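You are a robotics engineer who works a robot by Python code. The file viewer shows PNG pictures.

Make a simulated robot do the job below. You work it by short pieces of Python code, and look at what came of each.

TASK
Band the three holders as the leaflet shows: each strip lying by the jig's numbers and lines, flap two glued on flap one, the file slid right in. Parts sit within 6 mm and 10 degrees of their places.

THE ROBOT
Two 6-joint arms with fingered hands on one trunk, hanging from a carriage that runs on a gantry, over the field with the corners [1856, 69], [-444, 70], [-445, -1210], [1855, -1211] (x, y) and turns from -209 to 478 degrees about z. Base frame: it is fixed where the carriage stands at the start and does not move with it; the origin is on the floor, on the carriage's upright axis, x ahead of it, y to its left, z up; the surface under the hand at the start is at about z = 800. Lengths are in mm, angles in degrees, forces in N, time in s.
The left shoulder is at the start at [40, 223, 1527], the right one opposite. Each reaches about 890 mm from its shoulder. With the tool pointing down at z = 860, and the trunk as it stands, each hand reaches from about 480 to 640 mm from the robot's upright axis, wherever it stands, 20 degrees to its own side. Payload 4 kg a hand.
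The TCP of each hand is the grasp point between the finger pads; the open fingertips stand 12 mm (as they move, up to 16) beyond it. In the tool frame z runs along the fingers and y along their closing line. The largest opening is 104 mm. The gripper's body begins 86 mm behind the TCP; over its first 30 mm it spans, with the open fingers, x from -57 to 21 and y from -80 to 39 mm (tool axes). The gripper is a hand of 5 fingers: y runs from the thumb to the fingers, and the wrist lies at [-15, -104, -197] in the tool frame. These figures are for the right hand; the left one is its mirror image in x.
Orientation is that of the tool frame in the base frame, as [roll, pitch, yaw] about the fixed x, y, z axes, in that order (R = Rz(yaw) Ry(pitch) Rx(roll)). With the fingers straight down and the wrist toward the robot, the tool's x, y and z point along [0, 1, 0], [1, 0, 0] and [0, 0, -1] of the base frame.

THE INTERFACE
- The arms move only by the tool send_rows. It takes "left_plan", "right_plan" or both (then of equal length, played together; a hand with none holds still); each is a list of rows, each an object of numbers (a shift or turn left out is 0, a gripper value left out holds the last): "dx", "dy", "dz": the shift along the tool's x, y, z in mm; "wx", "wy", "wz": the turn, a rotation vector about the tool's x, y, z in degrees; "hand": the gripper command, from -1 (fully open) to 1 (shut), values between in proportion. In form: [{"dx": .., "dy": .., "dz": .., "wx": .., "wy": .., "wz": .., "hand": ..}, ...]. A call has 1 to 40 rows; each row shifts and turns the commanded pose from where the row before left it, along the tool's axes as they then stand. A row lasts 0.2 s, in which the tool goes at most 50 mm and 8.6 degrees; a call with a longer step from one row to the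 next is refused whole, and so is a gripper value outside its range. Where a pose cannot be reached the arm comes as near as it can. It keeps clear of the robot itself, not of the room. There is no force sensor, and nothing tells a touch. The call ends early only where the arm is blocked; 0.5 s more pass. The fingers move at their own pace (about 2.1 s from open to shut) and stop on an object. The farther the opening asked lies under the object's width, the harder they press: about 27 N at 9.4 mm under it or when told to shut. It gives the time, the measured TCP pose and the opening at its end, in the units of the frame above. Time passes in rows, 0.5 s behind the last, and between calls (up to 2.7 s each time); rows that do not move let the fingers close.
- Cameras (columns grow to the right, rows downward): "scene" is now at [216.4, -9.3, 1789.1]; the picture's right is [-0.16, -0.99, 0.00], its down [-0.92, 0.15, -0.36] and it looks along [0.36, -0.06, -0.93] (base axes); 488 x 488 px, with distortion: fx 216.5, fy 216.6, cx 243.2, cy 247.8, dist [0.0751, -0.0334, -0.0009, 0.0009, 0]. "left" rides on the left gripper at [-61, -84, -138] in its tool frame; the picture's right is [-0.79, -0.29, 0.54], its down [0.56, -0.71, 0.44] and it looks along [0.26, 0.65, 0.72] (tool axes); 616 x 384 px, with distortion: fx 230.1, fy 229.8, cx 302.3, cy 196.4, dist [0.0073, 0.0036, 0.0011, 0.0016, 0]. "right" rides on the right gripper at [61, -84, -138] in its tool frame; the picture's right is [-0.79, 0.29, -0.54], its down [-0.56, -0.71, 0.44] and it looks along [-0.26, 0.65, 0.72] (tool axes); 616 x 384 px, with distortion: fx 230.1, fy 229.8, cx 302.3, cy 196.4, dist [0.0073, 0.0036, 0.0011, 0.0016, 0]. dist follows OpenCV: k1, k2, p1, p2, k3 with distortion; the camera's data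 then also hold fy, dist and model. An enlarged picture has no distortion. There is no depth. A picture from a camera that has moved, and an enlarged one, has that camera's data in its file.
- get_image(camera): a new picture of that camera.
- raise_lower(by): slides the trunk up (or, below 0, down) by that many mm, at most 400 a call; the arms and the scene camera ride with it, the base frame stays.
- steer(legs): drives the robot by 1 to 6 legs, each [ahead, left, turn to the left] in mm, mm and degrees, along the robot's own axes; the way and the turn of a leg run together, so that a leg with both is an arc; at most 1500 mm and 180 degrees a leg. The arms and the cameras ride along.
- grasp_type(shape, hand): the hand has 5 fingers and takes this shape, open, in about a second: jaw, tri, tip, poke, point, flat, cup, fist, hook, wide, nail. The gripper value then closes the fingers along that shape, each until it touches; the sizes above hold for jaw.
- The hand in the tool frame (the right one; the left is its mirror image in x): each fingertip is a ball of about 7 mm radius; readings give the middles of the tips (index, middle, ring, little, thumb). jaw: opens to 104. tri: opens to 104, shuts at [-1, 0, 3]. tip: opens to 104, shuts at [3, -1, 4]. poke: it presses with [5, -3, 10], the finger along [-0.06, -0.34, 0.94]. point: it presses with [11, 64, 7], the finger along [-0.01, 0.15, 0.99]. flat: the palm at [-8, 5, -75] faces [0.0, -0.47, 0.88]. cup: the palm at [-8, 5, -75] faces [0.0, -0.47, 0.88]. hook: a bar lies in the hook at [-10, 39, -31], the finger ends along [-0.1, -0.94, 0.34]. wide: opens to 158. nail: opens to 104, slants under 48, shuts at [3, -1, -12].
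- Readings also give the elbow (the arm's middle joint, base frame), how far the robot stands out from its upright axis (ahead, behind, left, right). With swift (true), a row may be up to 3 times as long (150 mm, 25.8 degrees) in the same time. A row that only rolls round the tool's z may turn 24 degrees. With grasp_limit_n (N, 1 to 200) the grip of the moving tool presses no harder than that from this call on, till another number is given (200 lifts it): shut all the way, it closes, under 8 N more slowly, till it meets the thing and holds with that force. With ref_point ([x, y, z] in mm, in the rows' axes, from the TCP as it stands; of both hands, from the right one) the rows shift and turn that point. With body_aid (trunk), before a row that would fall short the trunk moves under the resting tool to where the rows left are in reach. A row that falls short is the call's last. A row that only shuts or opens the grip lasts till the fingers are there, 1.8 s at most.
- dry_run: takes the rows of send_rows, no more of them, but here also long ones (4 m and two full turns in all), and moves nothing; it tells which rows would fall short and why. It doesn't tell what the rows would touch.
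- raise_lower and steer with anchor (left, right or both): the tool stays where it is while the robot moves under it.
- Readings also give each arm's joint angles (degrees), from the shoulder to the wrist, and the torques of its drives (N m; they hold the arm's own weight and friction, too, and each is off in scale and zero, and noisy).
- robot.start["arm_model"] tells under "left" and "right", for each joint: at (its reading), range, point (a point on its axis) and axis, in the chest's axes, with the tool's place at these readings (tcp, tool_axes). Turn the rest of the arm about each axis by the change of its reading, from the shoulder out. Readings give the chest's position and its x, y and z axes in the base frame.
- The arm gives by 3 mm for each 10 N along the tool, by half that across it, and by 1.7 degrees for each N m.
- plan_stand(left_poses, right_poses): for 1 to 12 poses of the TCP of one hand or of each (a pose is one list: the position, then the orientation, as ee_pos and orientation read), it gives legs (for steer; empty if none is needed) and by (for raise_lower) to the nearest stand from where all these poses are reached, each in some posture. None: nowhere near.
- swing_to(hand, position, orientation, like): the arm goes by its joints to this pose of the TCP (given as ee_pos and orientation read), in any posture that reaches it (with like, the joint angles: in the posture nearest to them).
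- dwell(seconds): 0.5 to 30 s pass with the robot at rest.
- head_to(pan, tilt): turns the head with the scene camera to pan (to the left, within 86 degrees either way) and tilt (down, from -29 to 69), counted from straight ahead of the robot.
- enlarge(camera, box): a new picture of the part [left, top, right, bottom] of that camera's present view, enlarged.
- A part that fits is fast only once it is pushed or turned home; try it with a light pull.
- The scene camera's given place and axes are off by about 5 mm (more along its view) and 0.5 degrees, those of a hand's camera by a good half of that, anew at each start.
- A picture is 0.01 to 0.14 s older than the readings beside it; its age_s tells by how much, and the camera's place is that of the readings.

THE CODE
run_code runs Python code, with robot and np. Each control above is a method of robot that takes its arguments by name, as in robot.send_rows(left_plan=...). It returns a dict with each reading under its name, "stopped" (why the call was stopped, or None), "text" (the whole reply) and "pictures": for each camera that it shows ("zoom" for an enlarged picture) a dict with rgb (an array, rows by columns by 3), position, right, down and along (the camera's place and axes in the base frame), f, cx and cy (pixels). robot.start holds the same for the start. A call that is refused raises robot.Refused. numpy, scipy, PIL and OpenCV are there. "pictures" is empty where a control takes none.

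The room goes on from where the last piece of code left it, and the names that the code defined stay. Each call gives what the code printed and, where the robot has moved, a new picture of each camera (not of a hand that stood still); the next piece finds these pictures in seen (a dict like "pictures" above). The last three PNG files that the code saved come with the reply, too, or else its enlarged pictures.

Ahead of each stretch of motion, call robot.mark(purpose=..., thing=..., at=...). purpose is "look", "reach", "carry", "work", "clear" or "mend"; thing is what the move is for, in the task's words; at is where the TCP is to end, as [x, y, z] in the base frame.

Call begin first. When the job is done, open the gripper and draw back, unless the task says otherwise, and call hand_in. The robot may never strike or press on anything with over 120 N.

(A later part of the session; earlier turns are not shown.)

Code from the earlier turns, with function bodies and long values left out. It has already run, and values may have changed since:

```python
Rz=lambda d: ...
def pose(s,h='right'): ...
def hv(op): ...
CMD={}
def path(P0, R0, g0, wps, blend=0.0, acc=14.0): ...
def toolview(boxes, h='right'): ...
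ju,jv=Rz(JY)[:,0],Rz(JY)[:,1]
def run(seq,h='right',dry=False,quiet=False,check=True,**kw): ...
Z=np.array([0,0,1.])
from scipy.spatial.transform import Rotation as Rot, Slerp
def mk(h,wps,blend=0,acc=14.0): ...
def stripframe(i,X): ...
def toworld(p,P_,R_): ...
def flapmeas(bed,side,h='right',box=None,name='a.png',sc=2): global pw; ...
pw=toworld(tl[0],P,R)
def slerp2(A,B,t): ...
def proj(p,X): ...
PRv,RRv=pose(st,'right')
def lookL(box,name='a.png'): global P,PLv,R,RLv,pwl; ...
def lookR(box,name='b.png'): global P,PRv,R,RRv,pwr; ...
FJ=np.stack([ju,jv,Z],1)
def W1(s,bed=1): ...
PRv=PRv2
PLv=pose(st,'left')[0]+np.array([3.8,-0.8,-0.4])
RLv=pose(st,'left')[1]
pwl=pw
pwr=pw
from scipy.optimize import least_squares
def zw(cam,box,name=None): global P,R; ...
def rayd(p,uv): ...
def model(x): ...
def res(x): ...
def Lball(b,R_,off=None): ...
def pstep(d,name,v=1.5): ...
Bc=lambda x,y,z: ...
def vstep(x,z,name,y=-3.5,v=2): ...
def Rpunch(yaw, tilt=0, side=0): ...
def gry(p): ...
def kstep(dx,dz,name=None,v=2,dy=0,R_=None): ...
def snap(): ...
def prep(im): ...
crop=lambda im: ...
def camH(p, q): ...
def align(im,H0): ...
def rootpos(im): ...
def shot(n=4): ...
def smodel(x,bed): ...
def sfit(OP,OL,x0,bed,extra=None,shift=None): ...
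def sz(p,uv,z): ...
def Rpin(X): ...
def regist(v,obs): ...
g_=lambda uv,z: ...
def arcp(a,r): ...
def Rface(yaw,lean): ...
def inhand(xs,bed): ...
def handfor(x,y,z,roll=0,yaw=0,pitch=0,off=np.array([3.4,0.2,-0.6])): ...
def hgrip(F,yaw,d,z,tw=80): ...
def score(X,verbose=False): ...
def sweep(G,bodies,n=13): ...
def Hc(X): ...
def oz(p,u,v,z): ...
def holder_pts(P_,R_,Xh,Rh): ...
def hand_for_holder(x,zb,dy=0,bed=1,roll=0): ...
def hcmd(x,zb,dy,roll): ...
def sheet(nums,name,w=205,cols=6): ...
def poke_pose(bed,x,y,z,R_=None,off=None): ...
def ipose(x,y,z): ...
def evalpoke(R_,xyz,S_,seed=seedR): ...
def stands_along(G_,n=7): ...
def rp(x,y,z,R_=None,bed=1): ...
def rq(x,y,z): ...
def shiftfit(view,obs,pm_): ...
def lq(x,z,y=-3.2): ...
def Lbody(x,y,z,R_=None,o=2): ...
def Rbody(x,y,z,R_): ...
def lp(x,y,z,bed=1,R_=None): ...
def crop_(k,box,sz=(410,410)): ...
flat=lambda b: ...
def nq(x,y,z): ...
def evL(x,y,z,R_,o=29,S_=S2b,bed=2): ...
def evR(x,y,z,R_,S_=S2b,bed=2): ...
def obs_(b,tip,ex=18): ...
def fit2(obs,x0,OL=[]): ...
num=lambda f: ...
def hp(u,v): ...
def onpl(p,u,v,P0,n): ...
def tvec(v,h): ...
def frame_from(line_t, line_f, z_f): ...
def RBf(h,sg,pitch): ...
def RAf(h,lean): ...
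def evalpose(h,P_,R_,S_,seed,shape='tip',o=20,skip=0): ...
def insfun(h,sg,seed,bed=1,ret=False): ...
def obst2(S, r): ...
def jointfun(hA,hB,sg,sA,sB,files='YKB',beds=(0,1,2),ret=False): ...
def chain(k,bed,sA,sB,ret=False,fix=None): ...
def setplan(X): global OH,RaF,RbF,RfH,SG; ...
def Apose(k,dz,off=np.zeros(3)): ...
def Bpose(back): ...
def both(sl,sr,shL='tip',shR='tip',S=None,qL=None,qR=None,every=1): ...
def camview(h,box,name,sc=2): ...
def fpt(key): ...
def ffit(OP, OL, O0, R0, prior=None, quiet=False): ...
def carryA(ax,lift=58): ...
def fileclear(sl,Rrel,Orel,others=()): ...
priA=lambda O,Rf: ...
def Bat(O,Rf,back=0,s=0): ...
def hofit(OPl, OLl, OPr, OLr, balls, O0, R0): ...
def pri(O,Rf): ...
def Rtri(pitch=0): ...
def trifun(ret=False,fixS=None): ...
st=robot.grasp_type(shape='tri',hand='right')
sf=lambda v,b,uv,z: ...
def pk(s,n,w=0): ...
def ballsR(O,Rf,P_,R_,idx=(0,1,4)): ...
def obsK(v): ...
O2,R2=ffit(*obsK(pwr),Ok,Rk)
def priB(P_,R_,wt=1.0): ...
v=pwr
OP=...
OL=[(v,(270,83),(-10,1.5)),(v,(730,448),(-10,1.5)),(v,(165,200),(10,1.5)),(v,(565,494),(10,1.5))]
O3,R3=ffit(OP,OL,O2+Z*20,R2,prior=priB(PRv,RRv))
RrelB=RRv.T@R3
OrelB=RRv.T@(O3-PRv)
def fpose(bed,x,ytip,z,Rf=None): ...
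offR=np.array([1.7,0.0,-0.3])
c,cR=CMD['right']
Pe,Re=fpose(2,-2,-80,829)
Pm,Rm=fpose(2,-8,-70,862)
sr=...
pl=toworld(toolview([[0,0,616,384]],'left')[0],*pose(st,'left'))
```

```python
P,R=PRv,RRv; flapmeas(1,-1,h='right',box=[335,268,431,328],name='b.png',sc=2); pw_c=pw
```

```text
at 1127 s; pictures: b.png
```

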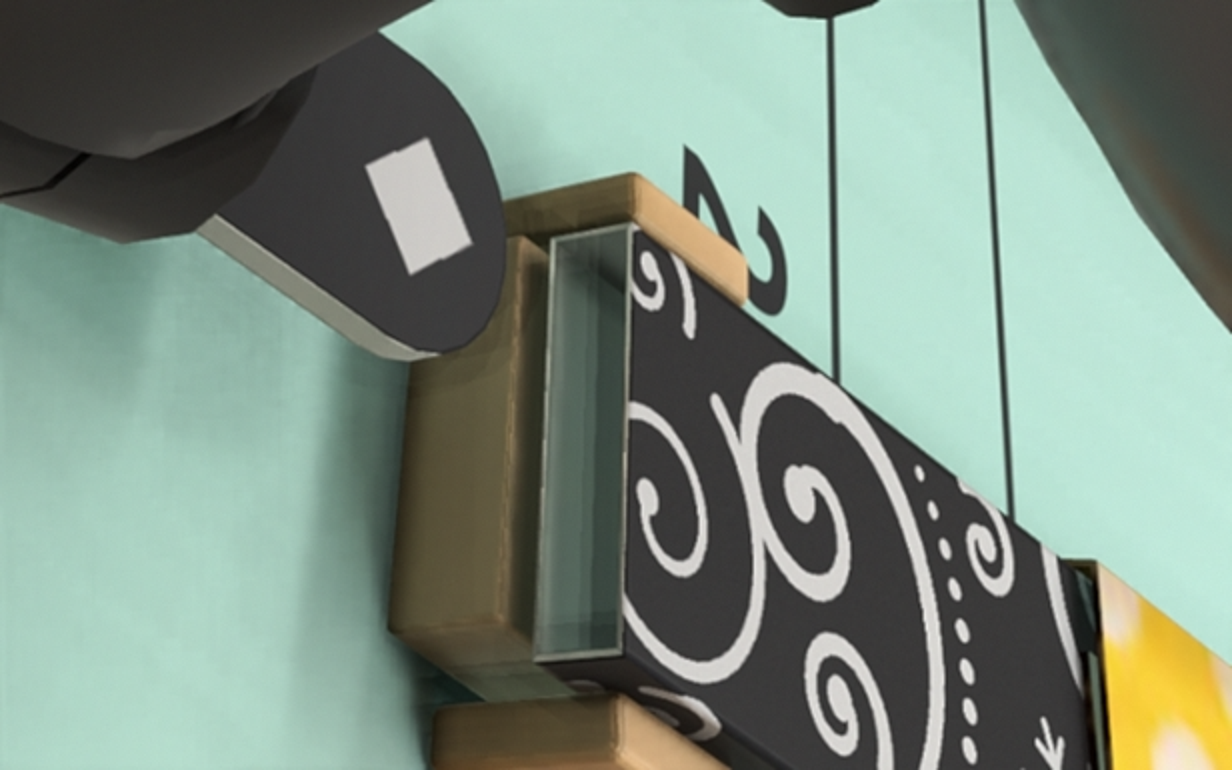

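```python
def insfit(bed,OPr,OLr,Mr,OPl,Ml,O0,R0,balls=True,show=True):
    # x: file 6, right-camera shift 3, mouth centre 3 (strip frame), mouth width, height
    T=np.array(st['right_fingertips']); C={'tl':(-1,1),'tr':(1,1),'bl':(-1,-1),'br':(1,-1)}
    def un(x): return O0+x[:3],Rot.from_rotvec(np.radians(x[3:6])).as_matrix()@R0
    def rs(x):
        O,Rf=un(x); r=[]
        for OP,OL,M,sh in ((OPr,OLr,Mr,x[6:9]),(OPl,[],Ml,np.zeros(3))):
            for v,uv,k in OP:
                o,d=rayd(v,uv); e=O+Rf@fpt(k)-o-sh; r+=list(e-d*(e@d))
            for v,uv,(w,n) in OL:
                o,d=rayd(v,uv); nn=np.cross(d,Rf[:,1]); r.append((O+Rf@np.array([w,0,n])-o-sh)@nn/np.linalg.norm(nn))
            for v,uv,k in M:
                X=W1([x[9]+C[k][0]*x[12]/2,x[10],x[11]+C[k][1]*x[13]/2],bed); o,d=rayd(v,uv); e=X-o-sh; r+=list(e-d*(e@d))
        if balls:
            b=[Rf.T@(PRv+x[6:9]+RRv@T[i]-O) for i in (0,1,4)]; r.append(0.5*((b[0][0]+b[1][0])/2+b[2][0]+0.8))
        r+=list(x[6:9]*0.1)+[(x[11]-826.5)*0.3,(x[12]-29.3)*0.5,(x[13]-7.0)*0.5]
        return np.array(r)
    s=least_squares(rs,np.r_[np.zeros(9),-1,-62,826.5,29.3,7]); x=s.x; O,Rf=un(x); tip=stripframe(bed,O+Rf@[0,135,0]); ang=np.degrees(Rot.from_matrix(FJ.T@Rf).as_rotvec())
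    print('rms %.2f'%np.sqrt(np.mean(s.fun**2)),'shift',x[6:9].round(1),'mouth',x[9:14].round(1),'tip',tip.round(1),'tip-mouth',(tip-x[9:12]).round(1),'pitch,roll,yaw',ang.round(1))
    print('balls',ballsR(O,Rf,PRv+x[6:9],RRv).tolist())
    return O,Rf,x
v=pwr
OPr=[(v,(184,127),'D9'),(v,(314,221),'D8'),(v,(437,312),'D7'),(v,(557,398),'D6'),(v,(142,96),'D9b'),(v,(226,158),'D9t'),(v,(208,96),'D9l'),(v,(159,159),'D9r'),(v,(636,454),'D5b'),(v,(682,446),'D5l'),(pw_c,(419,206),'D1'),(pw_c,(365,166),'D1b'),(pw_c,(428,137),'D1l'),(pw_c,(473,244),'D1t'),(pw_c,(410,275),'D1r')]
OLr=[(v,(265,93),(-10,1.5)),(v,(730,445),(-10,1.5)),(v,(160,209),(10,1.5)),(v,(565,494),(10,1.5)),(pw_c,(220,217),(10,1.5)),(pw_c,(360,317),(10,1.5))]
Mr=[(pw_c,(635,225),'tl'),(pw_c,(551,238),'bl'),(pw_c,(622,654),'tr'),(pw_c,(535,662),'br')]
OPl=[(pwl,uv,'D%d'%(i+1)) for i,uv in enumerate([(292,537),(246,591),(200,645),(153,699)])]
Ml=[(pwl,(325,433),'tl'),(pwl,(392,465),'tr'),(pwl,(307,409),'bl')]
O4,R4,x4=insfit(2,OPr,OLr,Mr,OPl,Ml,PRv+RRv@OrelB,RRv@RrelB)
_=insfit(2,OPr,OLr,Mr,[],[],PRv+RRv@OrelB,RRv@RrelB)
```

```text
rms 0.16 shift [ 1.5 -0.7 -0.4] mouth [  3.  -64.8 827.3  29.6   7.1] tip [  0.4 -81.4 831.9] tip-mouth [ -2.6 -16.6   4.6] pitch,roll,yaw [ 2.7 -0.1 -0.8]
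balls [[-15.0, 45.3, -1.7], [-15.7, 61.4, -0.9], [15.2, 53.2, -2.2]]
rms 0.13 shift [-0. -0. -2.] mouth [  2.3 -65.4 826.7  29.6   7. ] tip [ -1.  -80.5 830.3] tip-mouth [ -3.3 -15.2   3.5] pitch,roll,yaw [ 2.6 -0.2 -0.8]
balls [[-15.1, 45.3, -1.8], [-15.8, 61.4, -1.0], [15.1, 53.2, -2.3]]
at 1127 s; pictures: none, as the robot has not moved
```

```python
print('holder left edge',[sf(pwl,2,uv,830.3) for uv in [(325,433),(468,250),(530,165),(640,10)]],'right edge',[sf(pwl,2,uv,830.3) for uv in [(392,465),(530,275),(583,205),(715,25)]])
def movefile(O,Rf,dtip,Rt):
    # commanded hand pose that shifts the tip by dtip (jig axes) and gives the file the attitude Rt
    c,cR=CMD['right']; dR=Rt@Rf.T; tip=O+Rf@[0,135,0]; off=PRv-c; tipc=tip-off
    return tipc+FJ@np.array(dtip,float)+dR@(c-tipc), dR@cR
Rins=FJ@Rz(0.7)
Pn,Rn=movefile(O4-x4[6:9],R4,[2.9,11,-4.0],Rins)
sr=mk('right',[dict(p=Pn,R=Rn,v=4,w=1.5)]); print(len(sr))
robot.mark(purpose='work',thing='slide the black file into the black holder',at=(Pn+jv*70).round(1).tolist())
run(sr,'right',quiet=True)
lookR([210,170,390,283],'a.png'); P,R=PRv,RRv; flapmeas(1,-1,h='right',box=[330,260,426,320],name='b.png',sc=2); pw_c=pw
P,R=PLv,RLv; flapmeas(1,-1,h='left',box=[305,315,369,355],name='c.png',sc=2); pwl=pw
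```

```text
holder left edge [[-9.9, -65.3], [-9.3, -10.3], [-10.3, 15.0], [-13.0, 61.0]] right edge [[17.9, -64.4], [15.6, -7.3], [15.4, 14.2], [13.6, 69.5]]
4
vis [487.95 -93.47 828.12] [176.59   1.31 -81.3 ] n 1 rms 0.00 read [486.19 -94.65 827.79] vis-cmd [ 0.46  1.11 -1.96]
at 1128 s; pictures: scene, right, a.png, b.png, c.png
```

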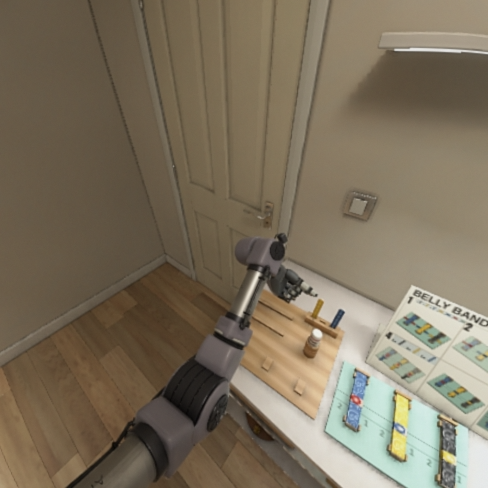

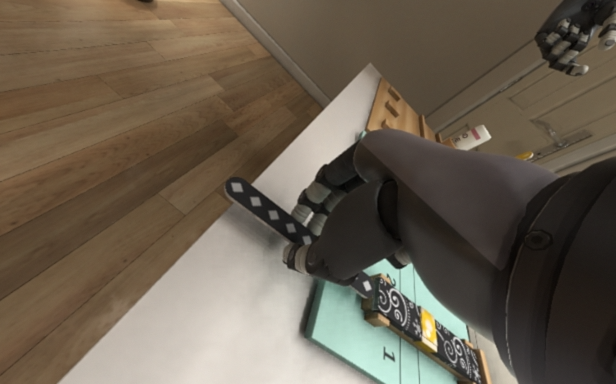

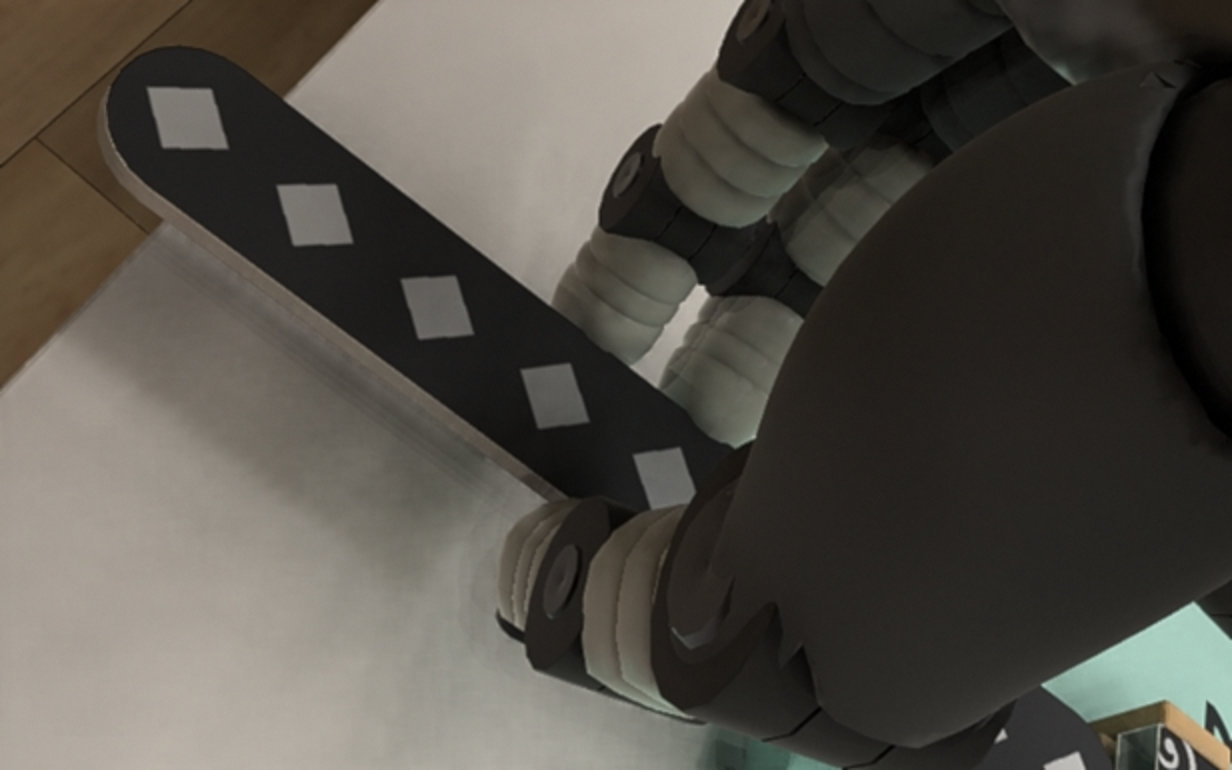

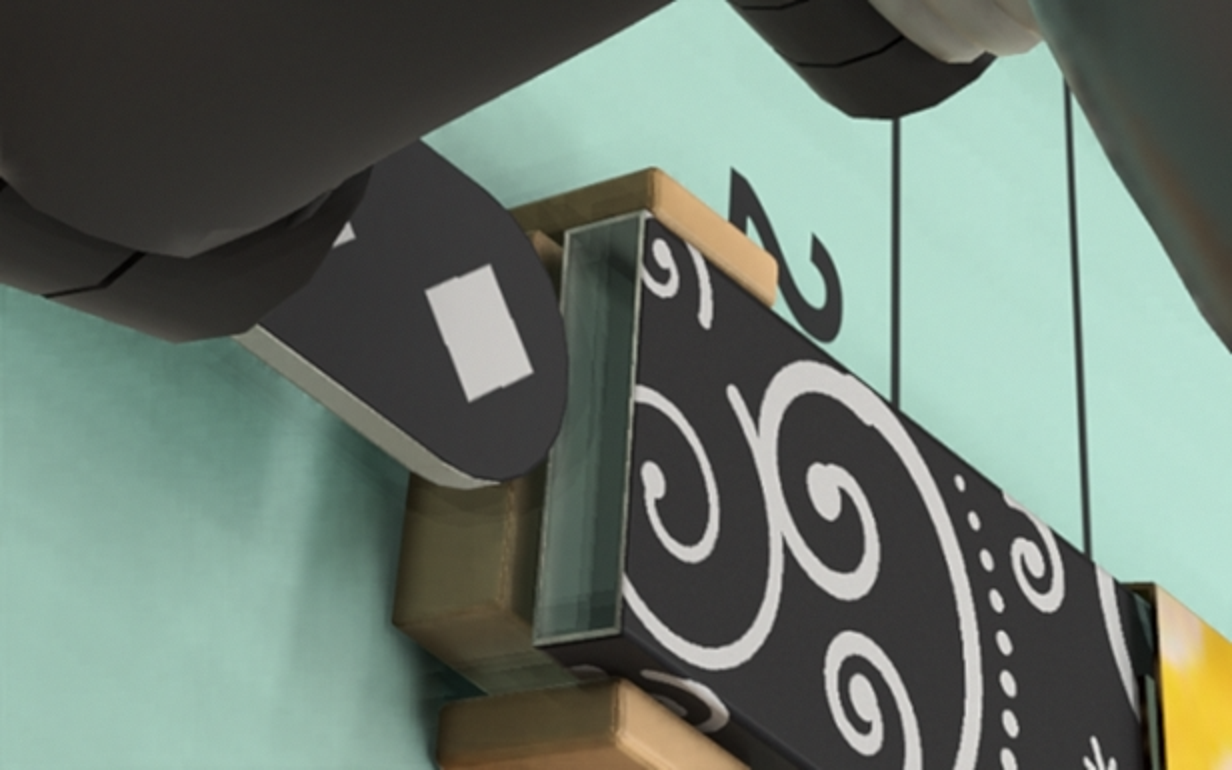

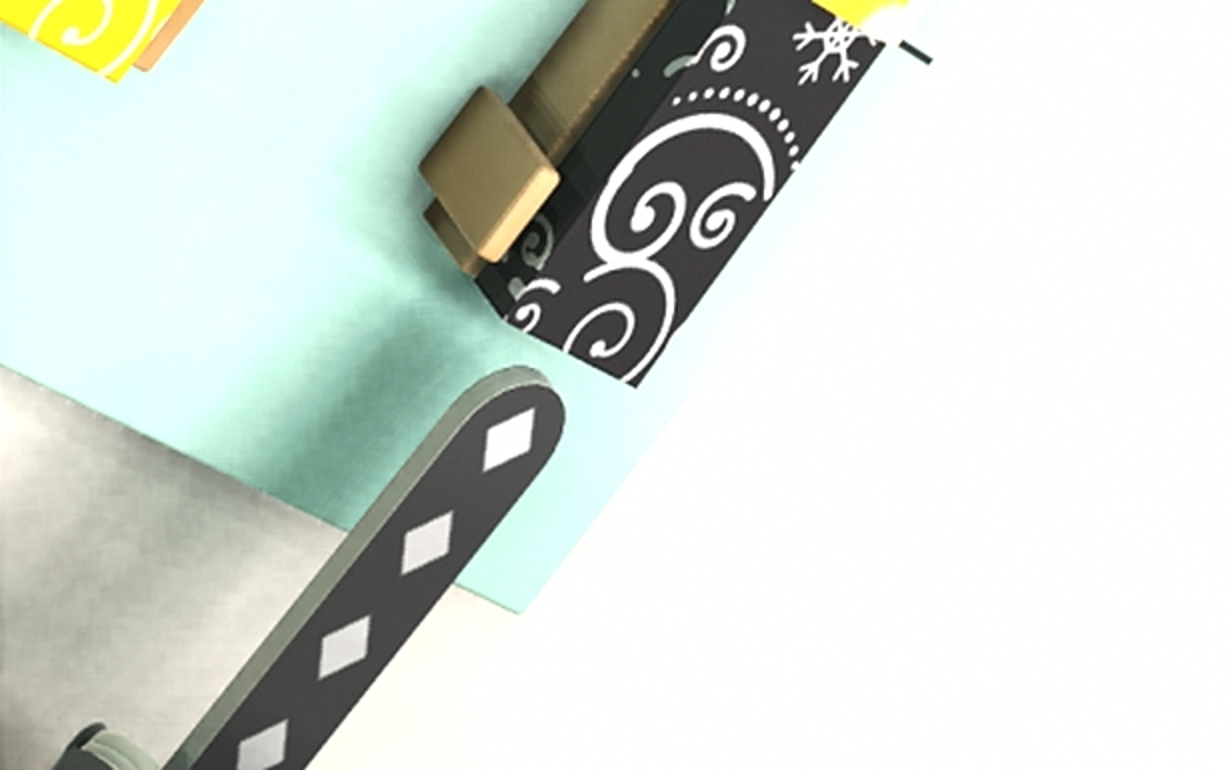

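```python
v=pwr
OPr=[(v,(188,118),'D9'),(v,(315,214),'D8'),(v,(437,307),'D7'),(v,(555,396),'D6'),(v,(147,87),'D9b'),(v,(229,149),'D9t'),(v,(212,87),'D9l'),(v,(163,149),'D9r'),(v,(633,455),'D5b'),(v,(680,447),'D5l'),(pw_c,(479,333),'D1'),(pw_c,(425,291),'D1b'),(pw_c,(490,264),'D1l'),(pw_c,(534,373),'D1t'),(pw_c,(469,403),'D1r'),(pw_c,(355,237),'D2t')]
OLr=[(v,(270,87),(-10,1.5)),(v,(730,447),(-10,1.5)),(v,(165,201),(10,1.5)),(v,(560,491),(10,1.5)),(pw_c,(260,325),(10,1.5)),(pw_c,(430,452),(10,1.5))]
Mr=[(pw_c,(647,210),'tl'),(pw_c,(565,230),'bl'),(pw_c,(621,632),'tr'),(pw_c,(533,644),'br')]
OPl=[(pwl,uv,'D%d'%(i+1)) for i,uv in enumerate([(509,440),(427,542),(344,647),(262,751)])]
Ml=[(pwl,(507,323),'tl'),(pwl,(637,388),'tr'),(pwl,(472,279),'bl')]
O4,R4,x4=insfit(2,OPr,OLr,Mr,OPl,Ml,PRv+RRv@OrelB,RRv@RrelB)
_=insfit(2,OPr,OLr,Mr,[],[],PRv+RRv@OrelB,RRv@RrelB)
```

```text
rms 0.13 shift [ 1.9 -1.9  0.5] mouth [  2.4 -64.9 827.   29.8   7.3] tip [  4.3 -70.1 828. ] tip-mouth [ 1.9 -5.2  1. ] pitch,roll,yaw [ 0.4  0.2 -0.6]
balls [[-14.8, 45.1, -1.6], [-16.0, 61.2, -1.0], [15.2, 53.8, -2.0]]
rms 0.11 shift [-0.   0.  -1.5] mouth [  2.  -64.6 826.7  29.5   7. ] tip [  2.6 -67.9 826.1] tip-mouth [ 0.6 -3.4 -0.6] pitch,roll,yaw [ 0.3  0.2 -0.5]
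balls [[-14.9, 45.1, -1.8], [-16.1, 61.2, -1.1], [15.1, 53.8, -2.1]]
at 1128 s; pictures: none, as the robot has not moved
```

```python
Pn,Rn=movefile(O4-x4[6:9],R4,[-1.6,14,-0.4],FJ@Rz(0.8))
sr=mk('right',[dict(p=Pn,R=Rn,v=3,w=1.5)]); print(len(sr))
run(sr,'right',quiet=True)
lookR([330,260,426,320],'b.png')
P,R=PLv,RLv; flapmeas(1,-1,h='left',box=[305,315,369,355],name='c.png',sc=2); pwl=pw
```

```text
5
vis [488.23 -80.05 829.89] [176.81   0.98 -80.26] n 1 rms 0.00 read [486.14 -80.24 830.87] vis-cmd [ 1.74  0.53 -0.35]
at 1131 s; pictures: scene, right, b.png, c.png
```

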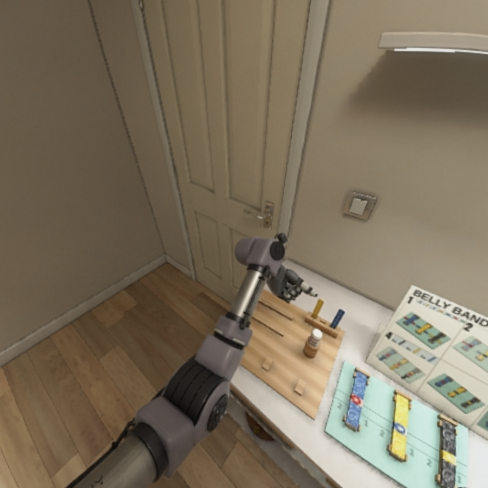

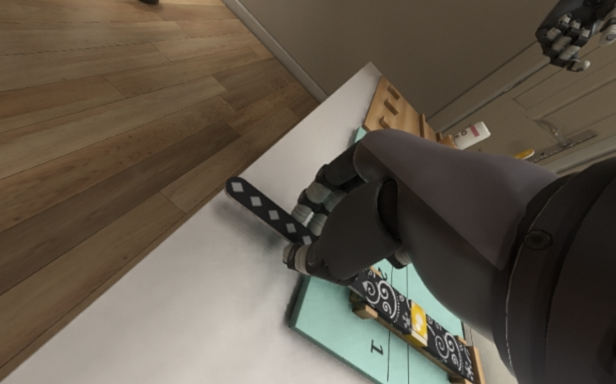

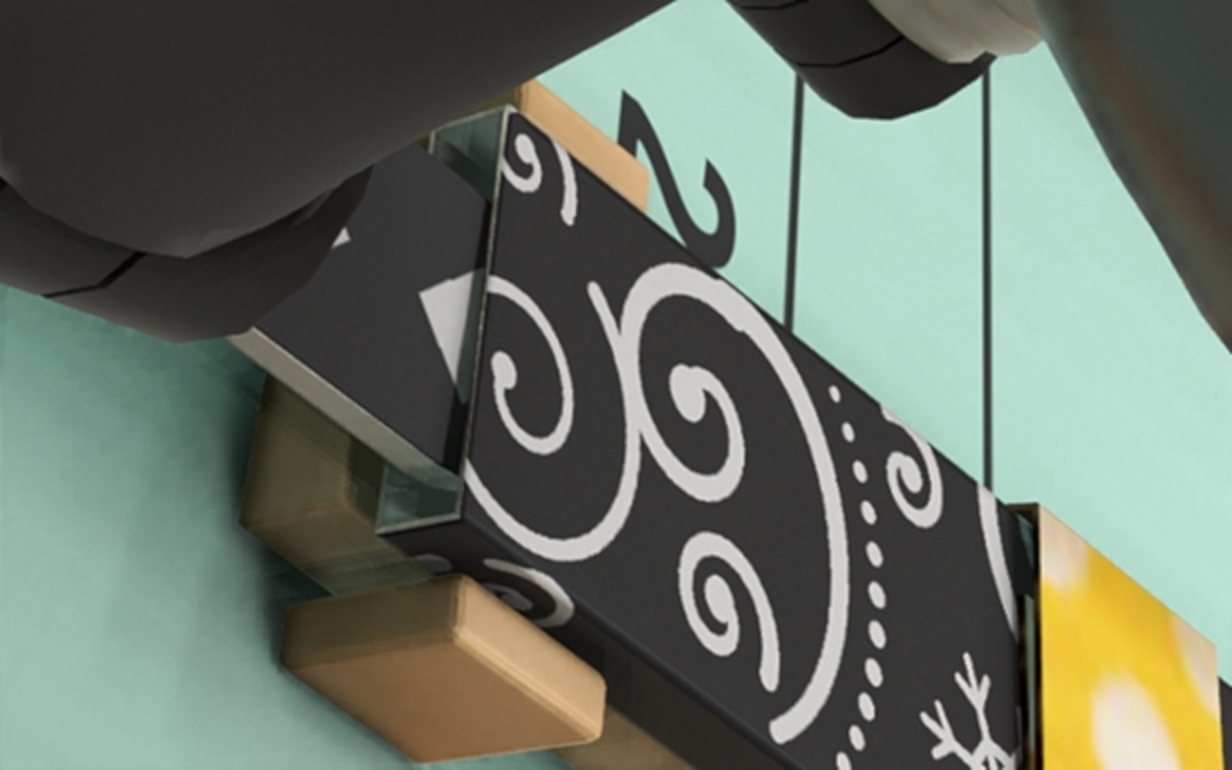

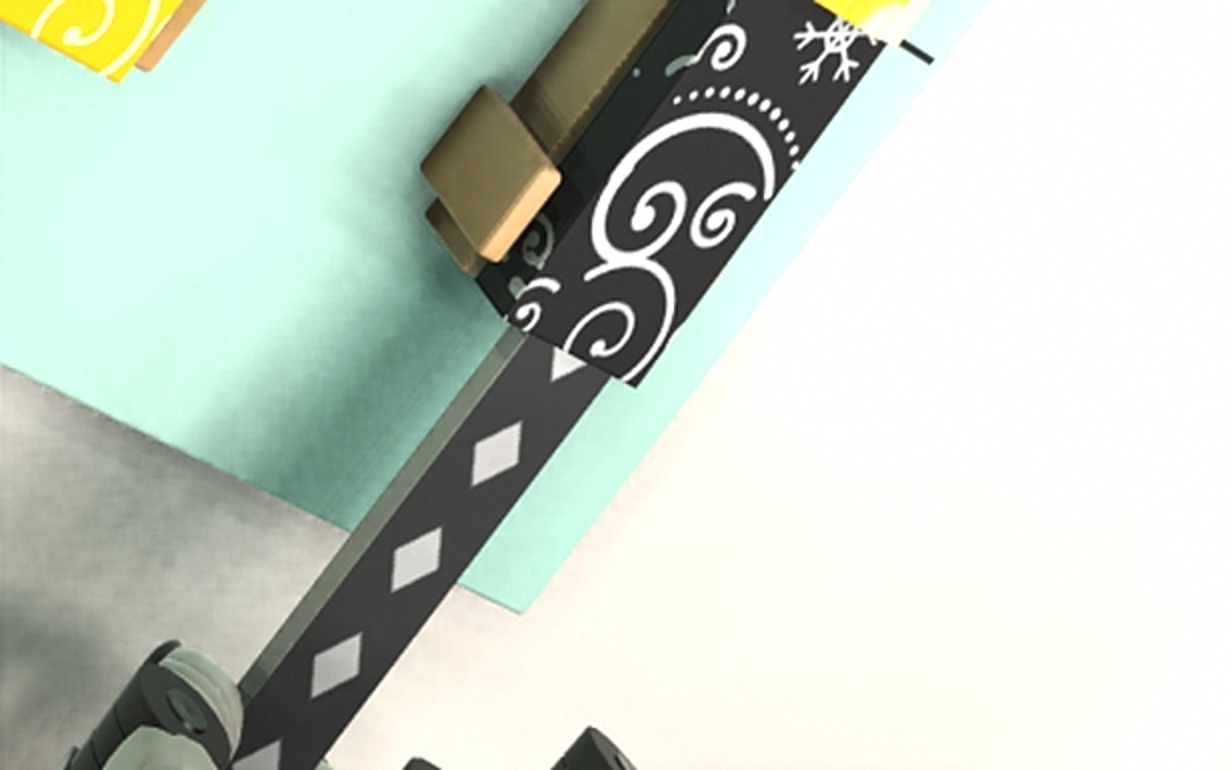

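```python
c,cR=CMD['right']; dI=FJ@Rz(1.2)@np.array([0,1.,0])
sr=mk('right',[dict(p=c+dI*54-Z*0.7,v=8)]); print(len(sr))
run(sr,'right',quiet=True); print(st['right_opening'])
lookR([210,170,410,295],'b.png')
P,R=PLv,RLv; flapmeas(1,-1,h='left',box=[290,300,386,360],name='c.png',sc=2); pwl=pw
```

```text
7
19.6
vis [481.25 -26.8  828.01] [176.73   0.88 -80.21] n 1 rms 0.00 read [478.65 -28.5  828.19] vis-cmd [ 0.99  0.15 -1.53]
at 1135 s; pictures: scene, right, b.png, c.png
```

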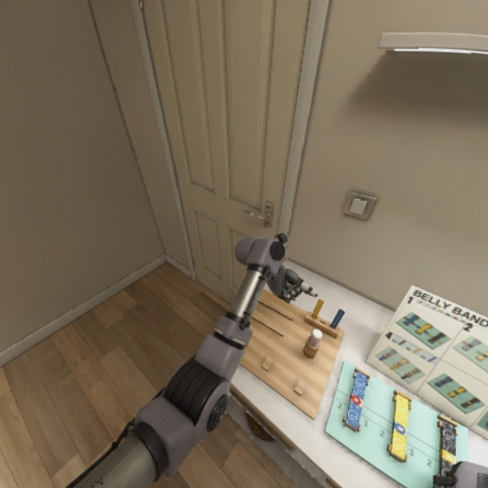

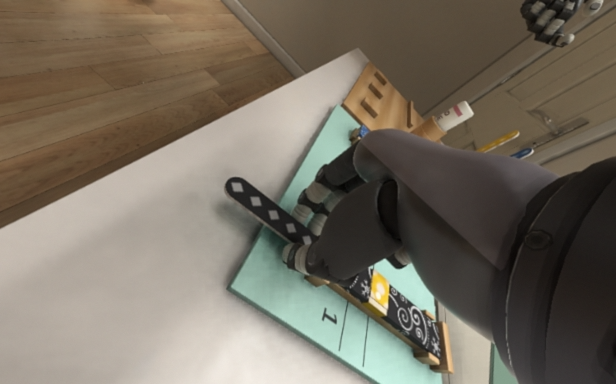

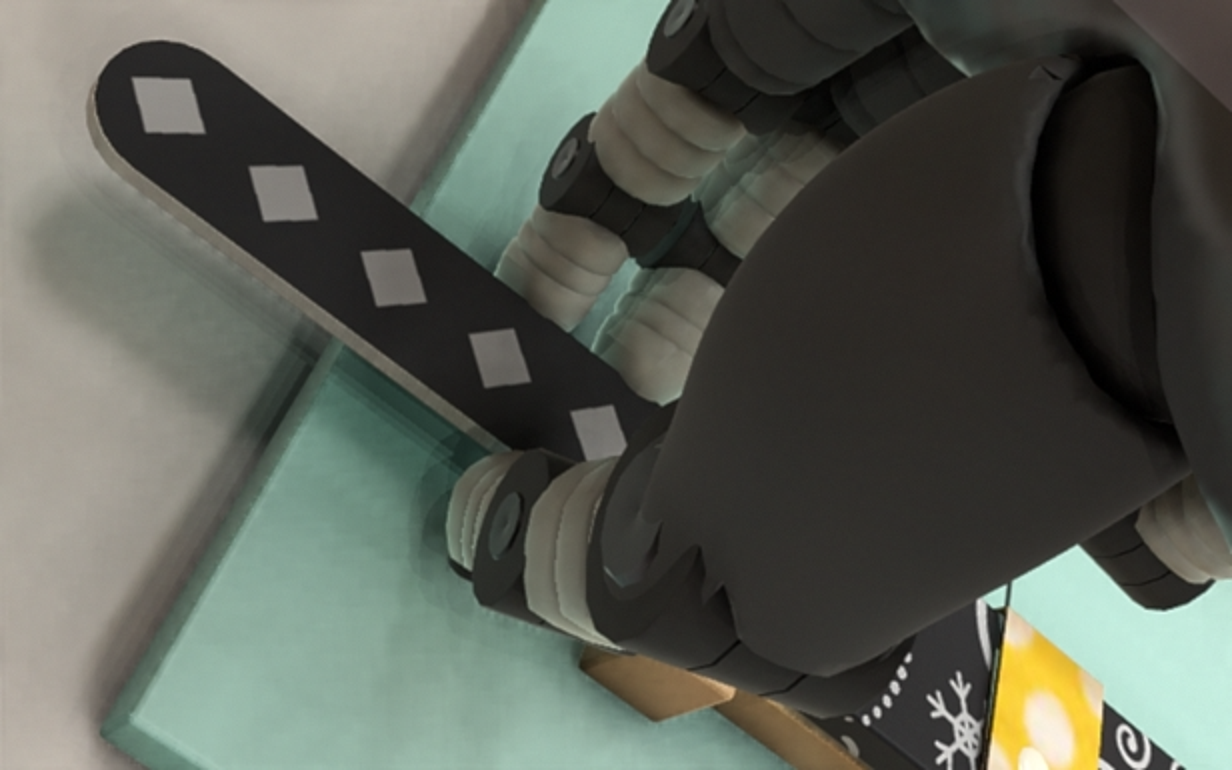

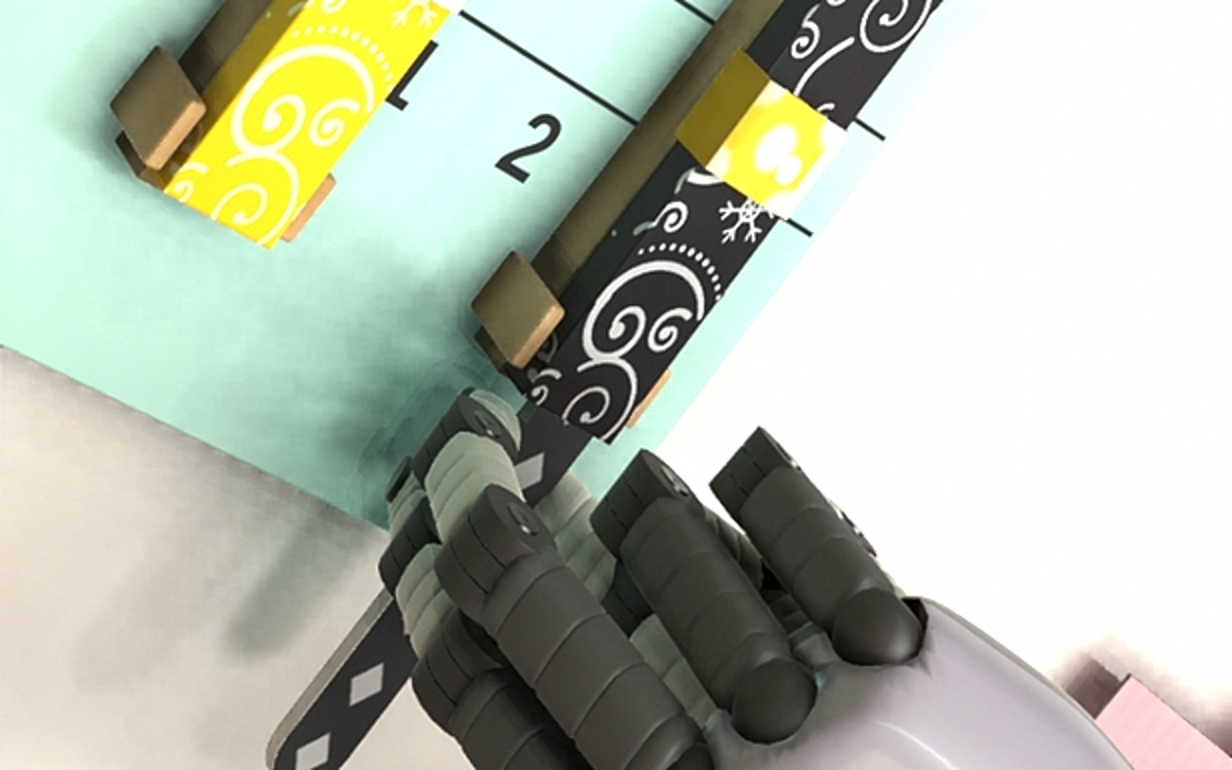

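```python
c,cR=CMD['right']
sr=[(c,cR,hv(28))]+path(c,cR,hv(28),[dict(p=c+Z*13-dI*10,v=8,b=6),dict(p=c+Z*16-dI*70+ju*6,g=hv(12),v=22,b=8),dict(p=c+Z*9-dI*89+ju*8,g=hv(3),v=14,b=5),dict(p=c-Z*1.0-dI*89+ju*8,v=6)])
print(len(sr)); A,B=both([],sr,'tip','tri',every=30)
robot.mark(purpose='work',thing='push the black file right in',at=(c-dI*20+ju*8).round(1).tolist())
run(sr,'right',quiet=True); print(st['right_opening'],st['right_fingertips'])
lookR([250,200,410,300],'b.png')
P,R=PLv,RLv; flapmeas(1,-1,h='left',box=[270,309,390,384],name='c.png',sc=2); pwl=pw
print([stripframe(2,PRv+RRv@np.array(st['right_fingertips'][i])).round(1).tolist() for i in (0,1,4)])
```

```text
10
0 cl 430.2 q 12 19 [ 58. -13.  58.  31. -96.  85.] [  7.  44.  90.  83. -89. -79.] ob 126.0 1.0
9 cl 469.6 q 12 17 [ 58. -13.  58.  31. -96.  85.] [-17.  61. 107.  97. -67. -77.] ob 126.0 11.0
4.9 [[5.7, 7.7, 2.8], [-10.2, 8.2, 4.1], [-25.8, -7.3, -56.0], [-41.9, -10.2, -61.3], [0.2, -9.0, 2.4]]
vis [ 499.76 -112.5   825.58] [176.69   0.99 -80.26] n 1 rms 0.00 read [ 497.76 -113.39  825.76] vis-cmd [ 1.26  2.09 -2.97]
[[5.2, -176.2, 823.1], [3.5, -160.4, 822.1], [21.5, -169.5, 822.7]]
at 1138 s; pictures: scene, right, b.png, c.png
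```

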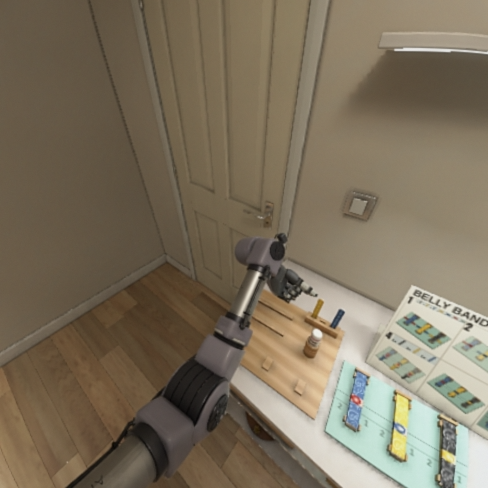

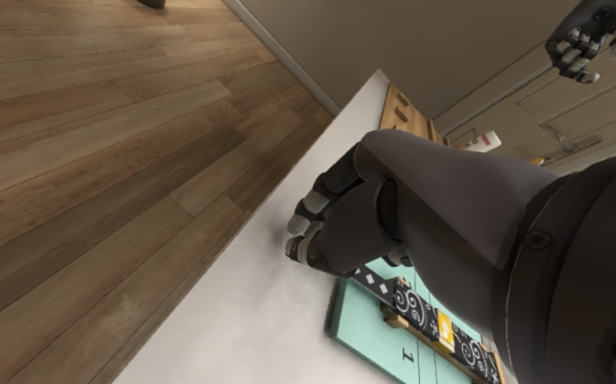

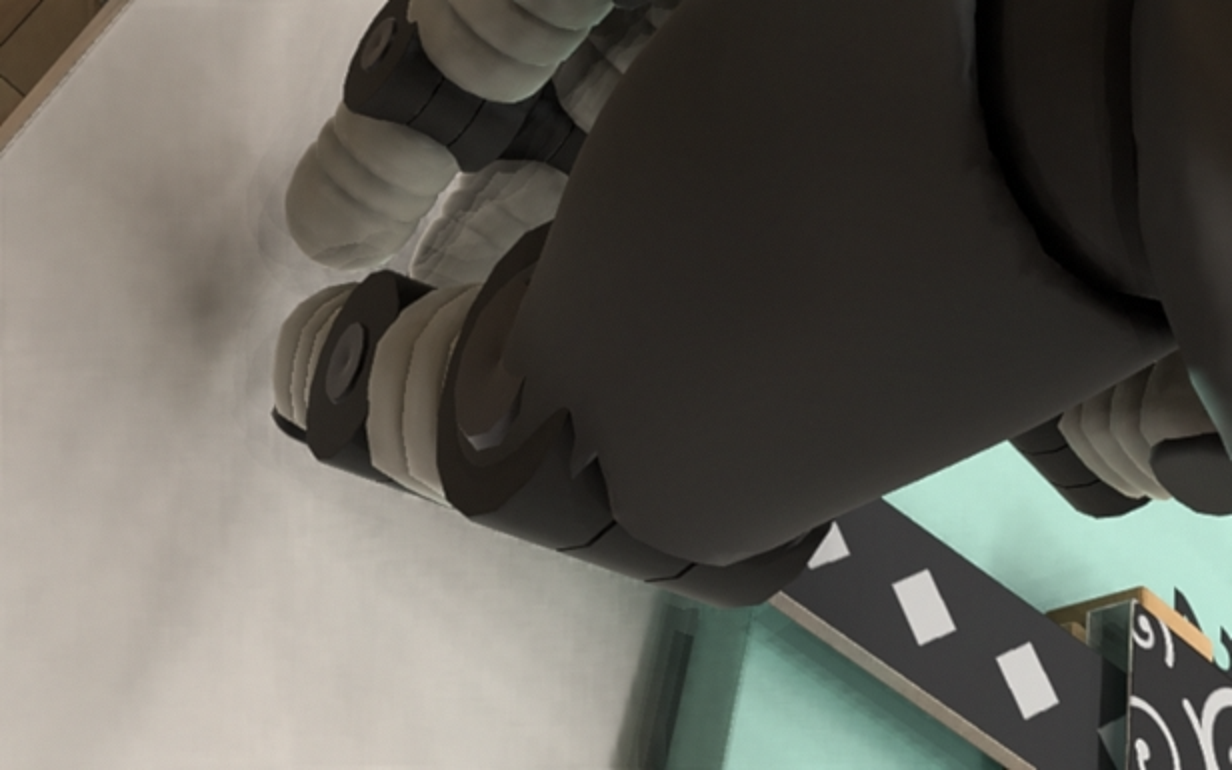

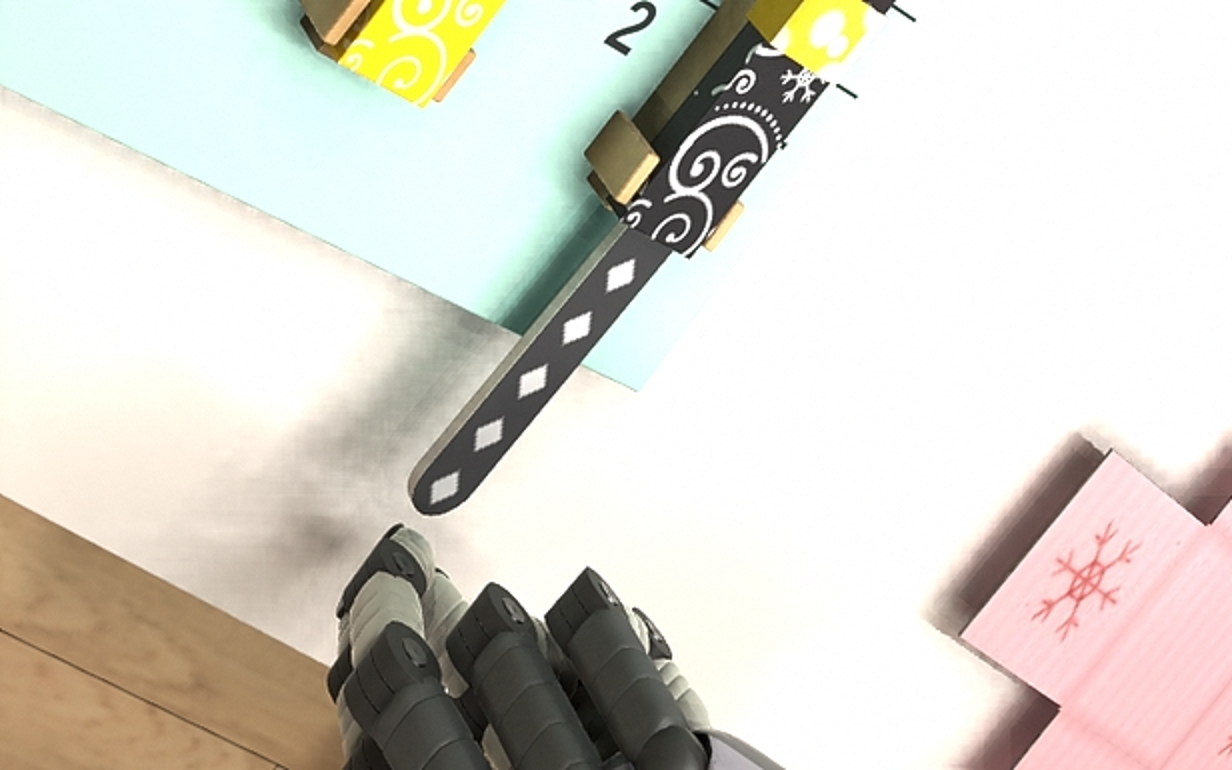

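```python
OPl=[(pwl,uv,'D%d'%(9-i)) for i,uv in enumerate([(445,488),(488,434),(533,381),(577,327),(620,274)])]
OPr=[(pwr,(1028,681),'D5'),(pwr,(924,607),'D6'),(pwr,(892,584),'D6b'),(pwr,(928,569),'D6l'),(pwr,(956,630),'D6t'),(pwr,(921,646),'D6r')]
OLr=[(pwr,(885,499),(-10,1.5)),(pwr,(1090,645),(-10,1.5)),(pwr,(785,594),(10,1.5)),(pwr,(1030,765),(10,1.5))]
O4,R4,x4=insfit(2,OPr,OLr,[(pwr,(1133,600),'tl'),(pwr,(1088,613),'bl')],OPl,[(pwl,(623,222),'tl'),(pwl,(690,257),'tr')],W1([3,-135,824],2),FJ,balls=False)
print('tail',stripframe(2,O4+R4@[0,-15,0]).round(1),'ball',stripframe(2,PRv+x4[6:9]+RRv@np.array(st['right_fingertips'][1])).round(1))
```

```text
rms 0.09 shift [-0.2 -0.7  1.4] mouth [ -2.  -63.  826.4  29.1   6.9] tip [ -0.4  -0.9 828.1] tip-mouth [ 1.6 62.   1.6] pitch,roll,yaw [ 2.8 -1.5  0.8]
balls [[2.8, -41.0, 5.0], [1.2, -25.2, 3.3], [19.1, -34.6, 3.8]]
tail [   1.9 -150.7  820.7] ball [   3.2 -161.1  823.5]
at 1138 s; pictures: none, as the robot has not moved
```

```python
c,cR=CMD['right']
sr=mk('right',[dict(p=c+jv*8-ju*1.5-Z*0.5,v=4,b=2),dict(p=c+jv*63-ju*4.2+Z*0.3,v=8)]); print(len(sr))
run(sr,'right',quiet=True)
lookR([260,210,500,360],'b.png')
P,R=PLv,RLv; flapmeas(1,-1,h='left',box=[290,270,410,345],name='c.png',sc=2); pwl=pw
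print([stripframe(2,PRv+RRv@np.array(st['right_fingertips'][i])).round(1).tolist() for i in (0,1,4)])
```

```text
10
vis [490.17 -52.13 827.72] [176.7    1.   -80.31] n 1 rms 0.00 read [488.23 -52.35 828.67] vis-cmd [ 1.82  0.14 -1.13]
[[1.2, -115.5, 824.7], [-0.4, -99.4, 824.3], [18.4, -108.6, 824.0]]
at 1141 s; pictures: scene, right, b.png, c.png
```

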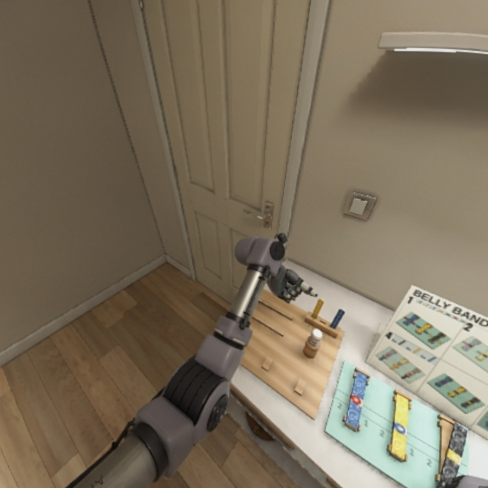

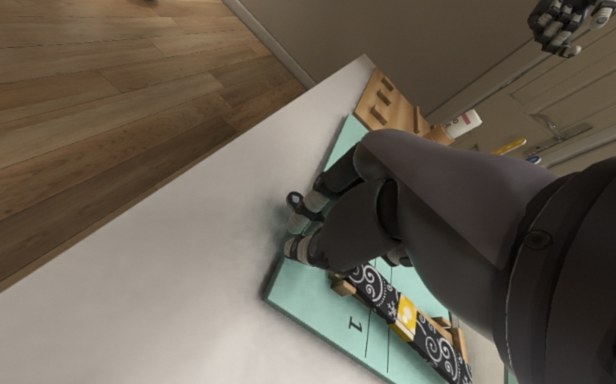

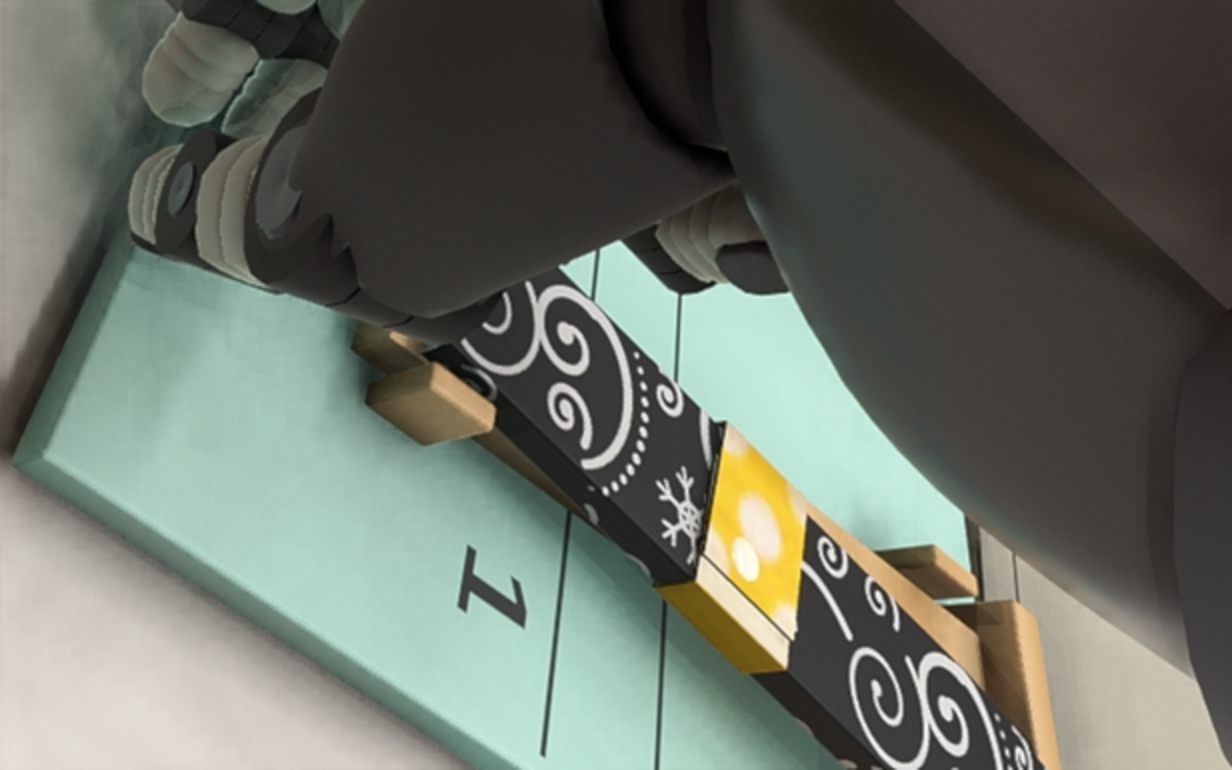

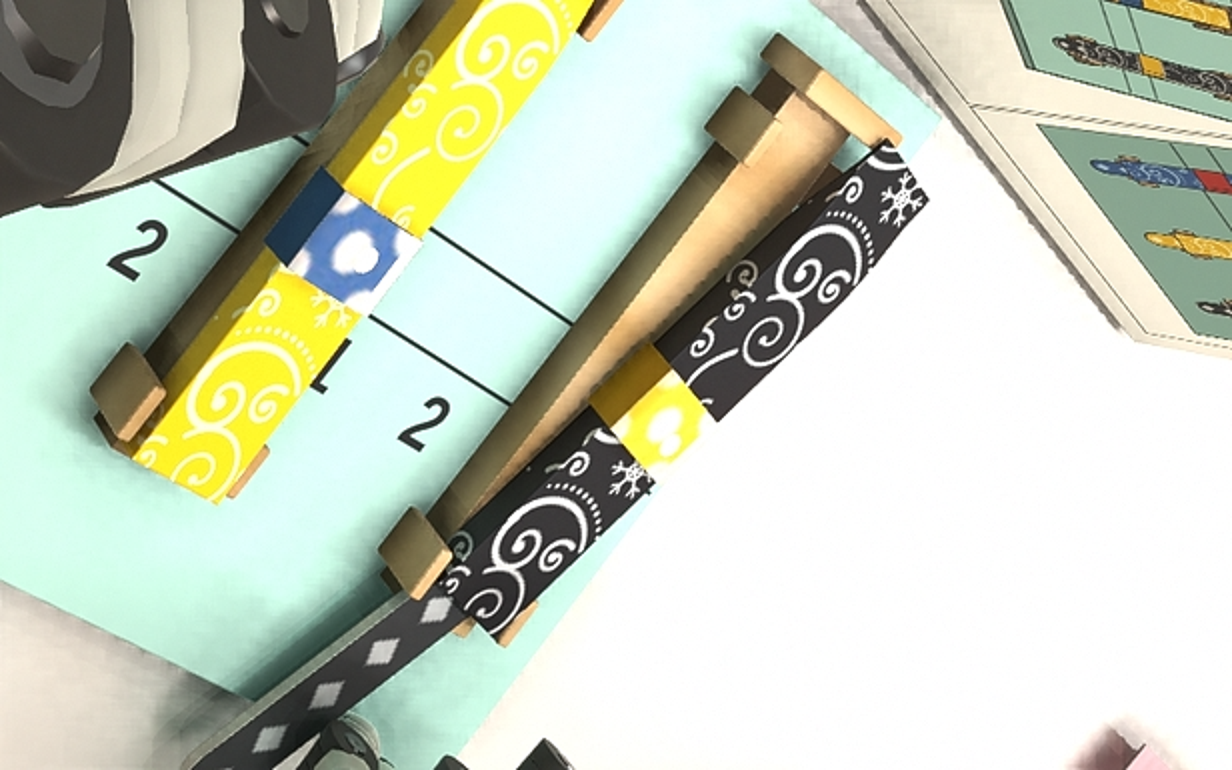

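```python
pwr_a=pwr; pwl_a=pwl
P,R=PRv,RRv; flapmeas(1,-1,h='right',box=[390,300,510,375],name='a.png',sc=2); pwr_b=pw
flapmeas(1,-1,h='right',box=[255,175,375,250],name='b.png',sc=2); pwr_c=pw
P,R=PLv,RLv; flapmeas(1,-1,h='left',box=[275,309,395,384],name='c.png',sc=2); pwl_b=pw
```

```text
at 1141 s; pictures: a.png, b.png, c.png
```

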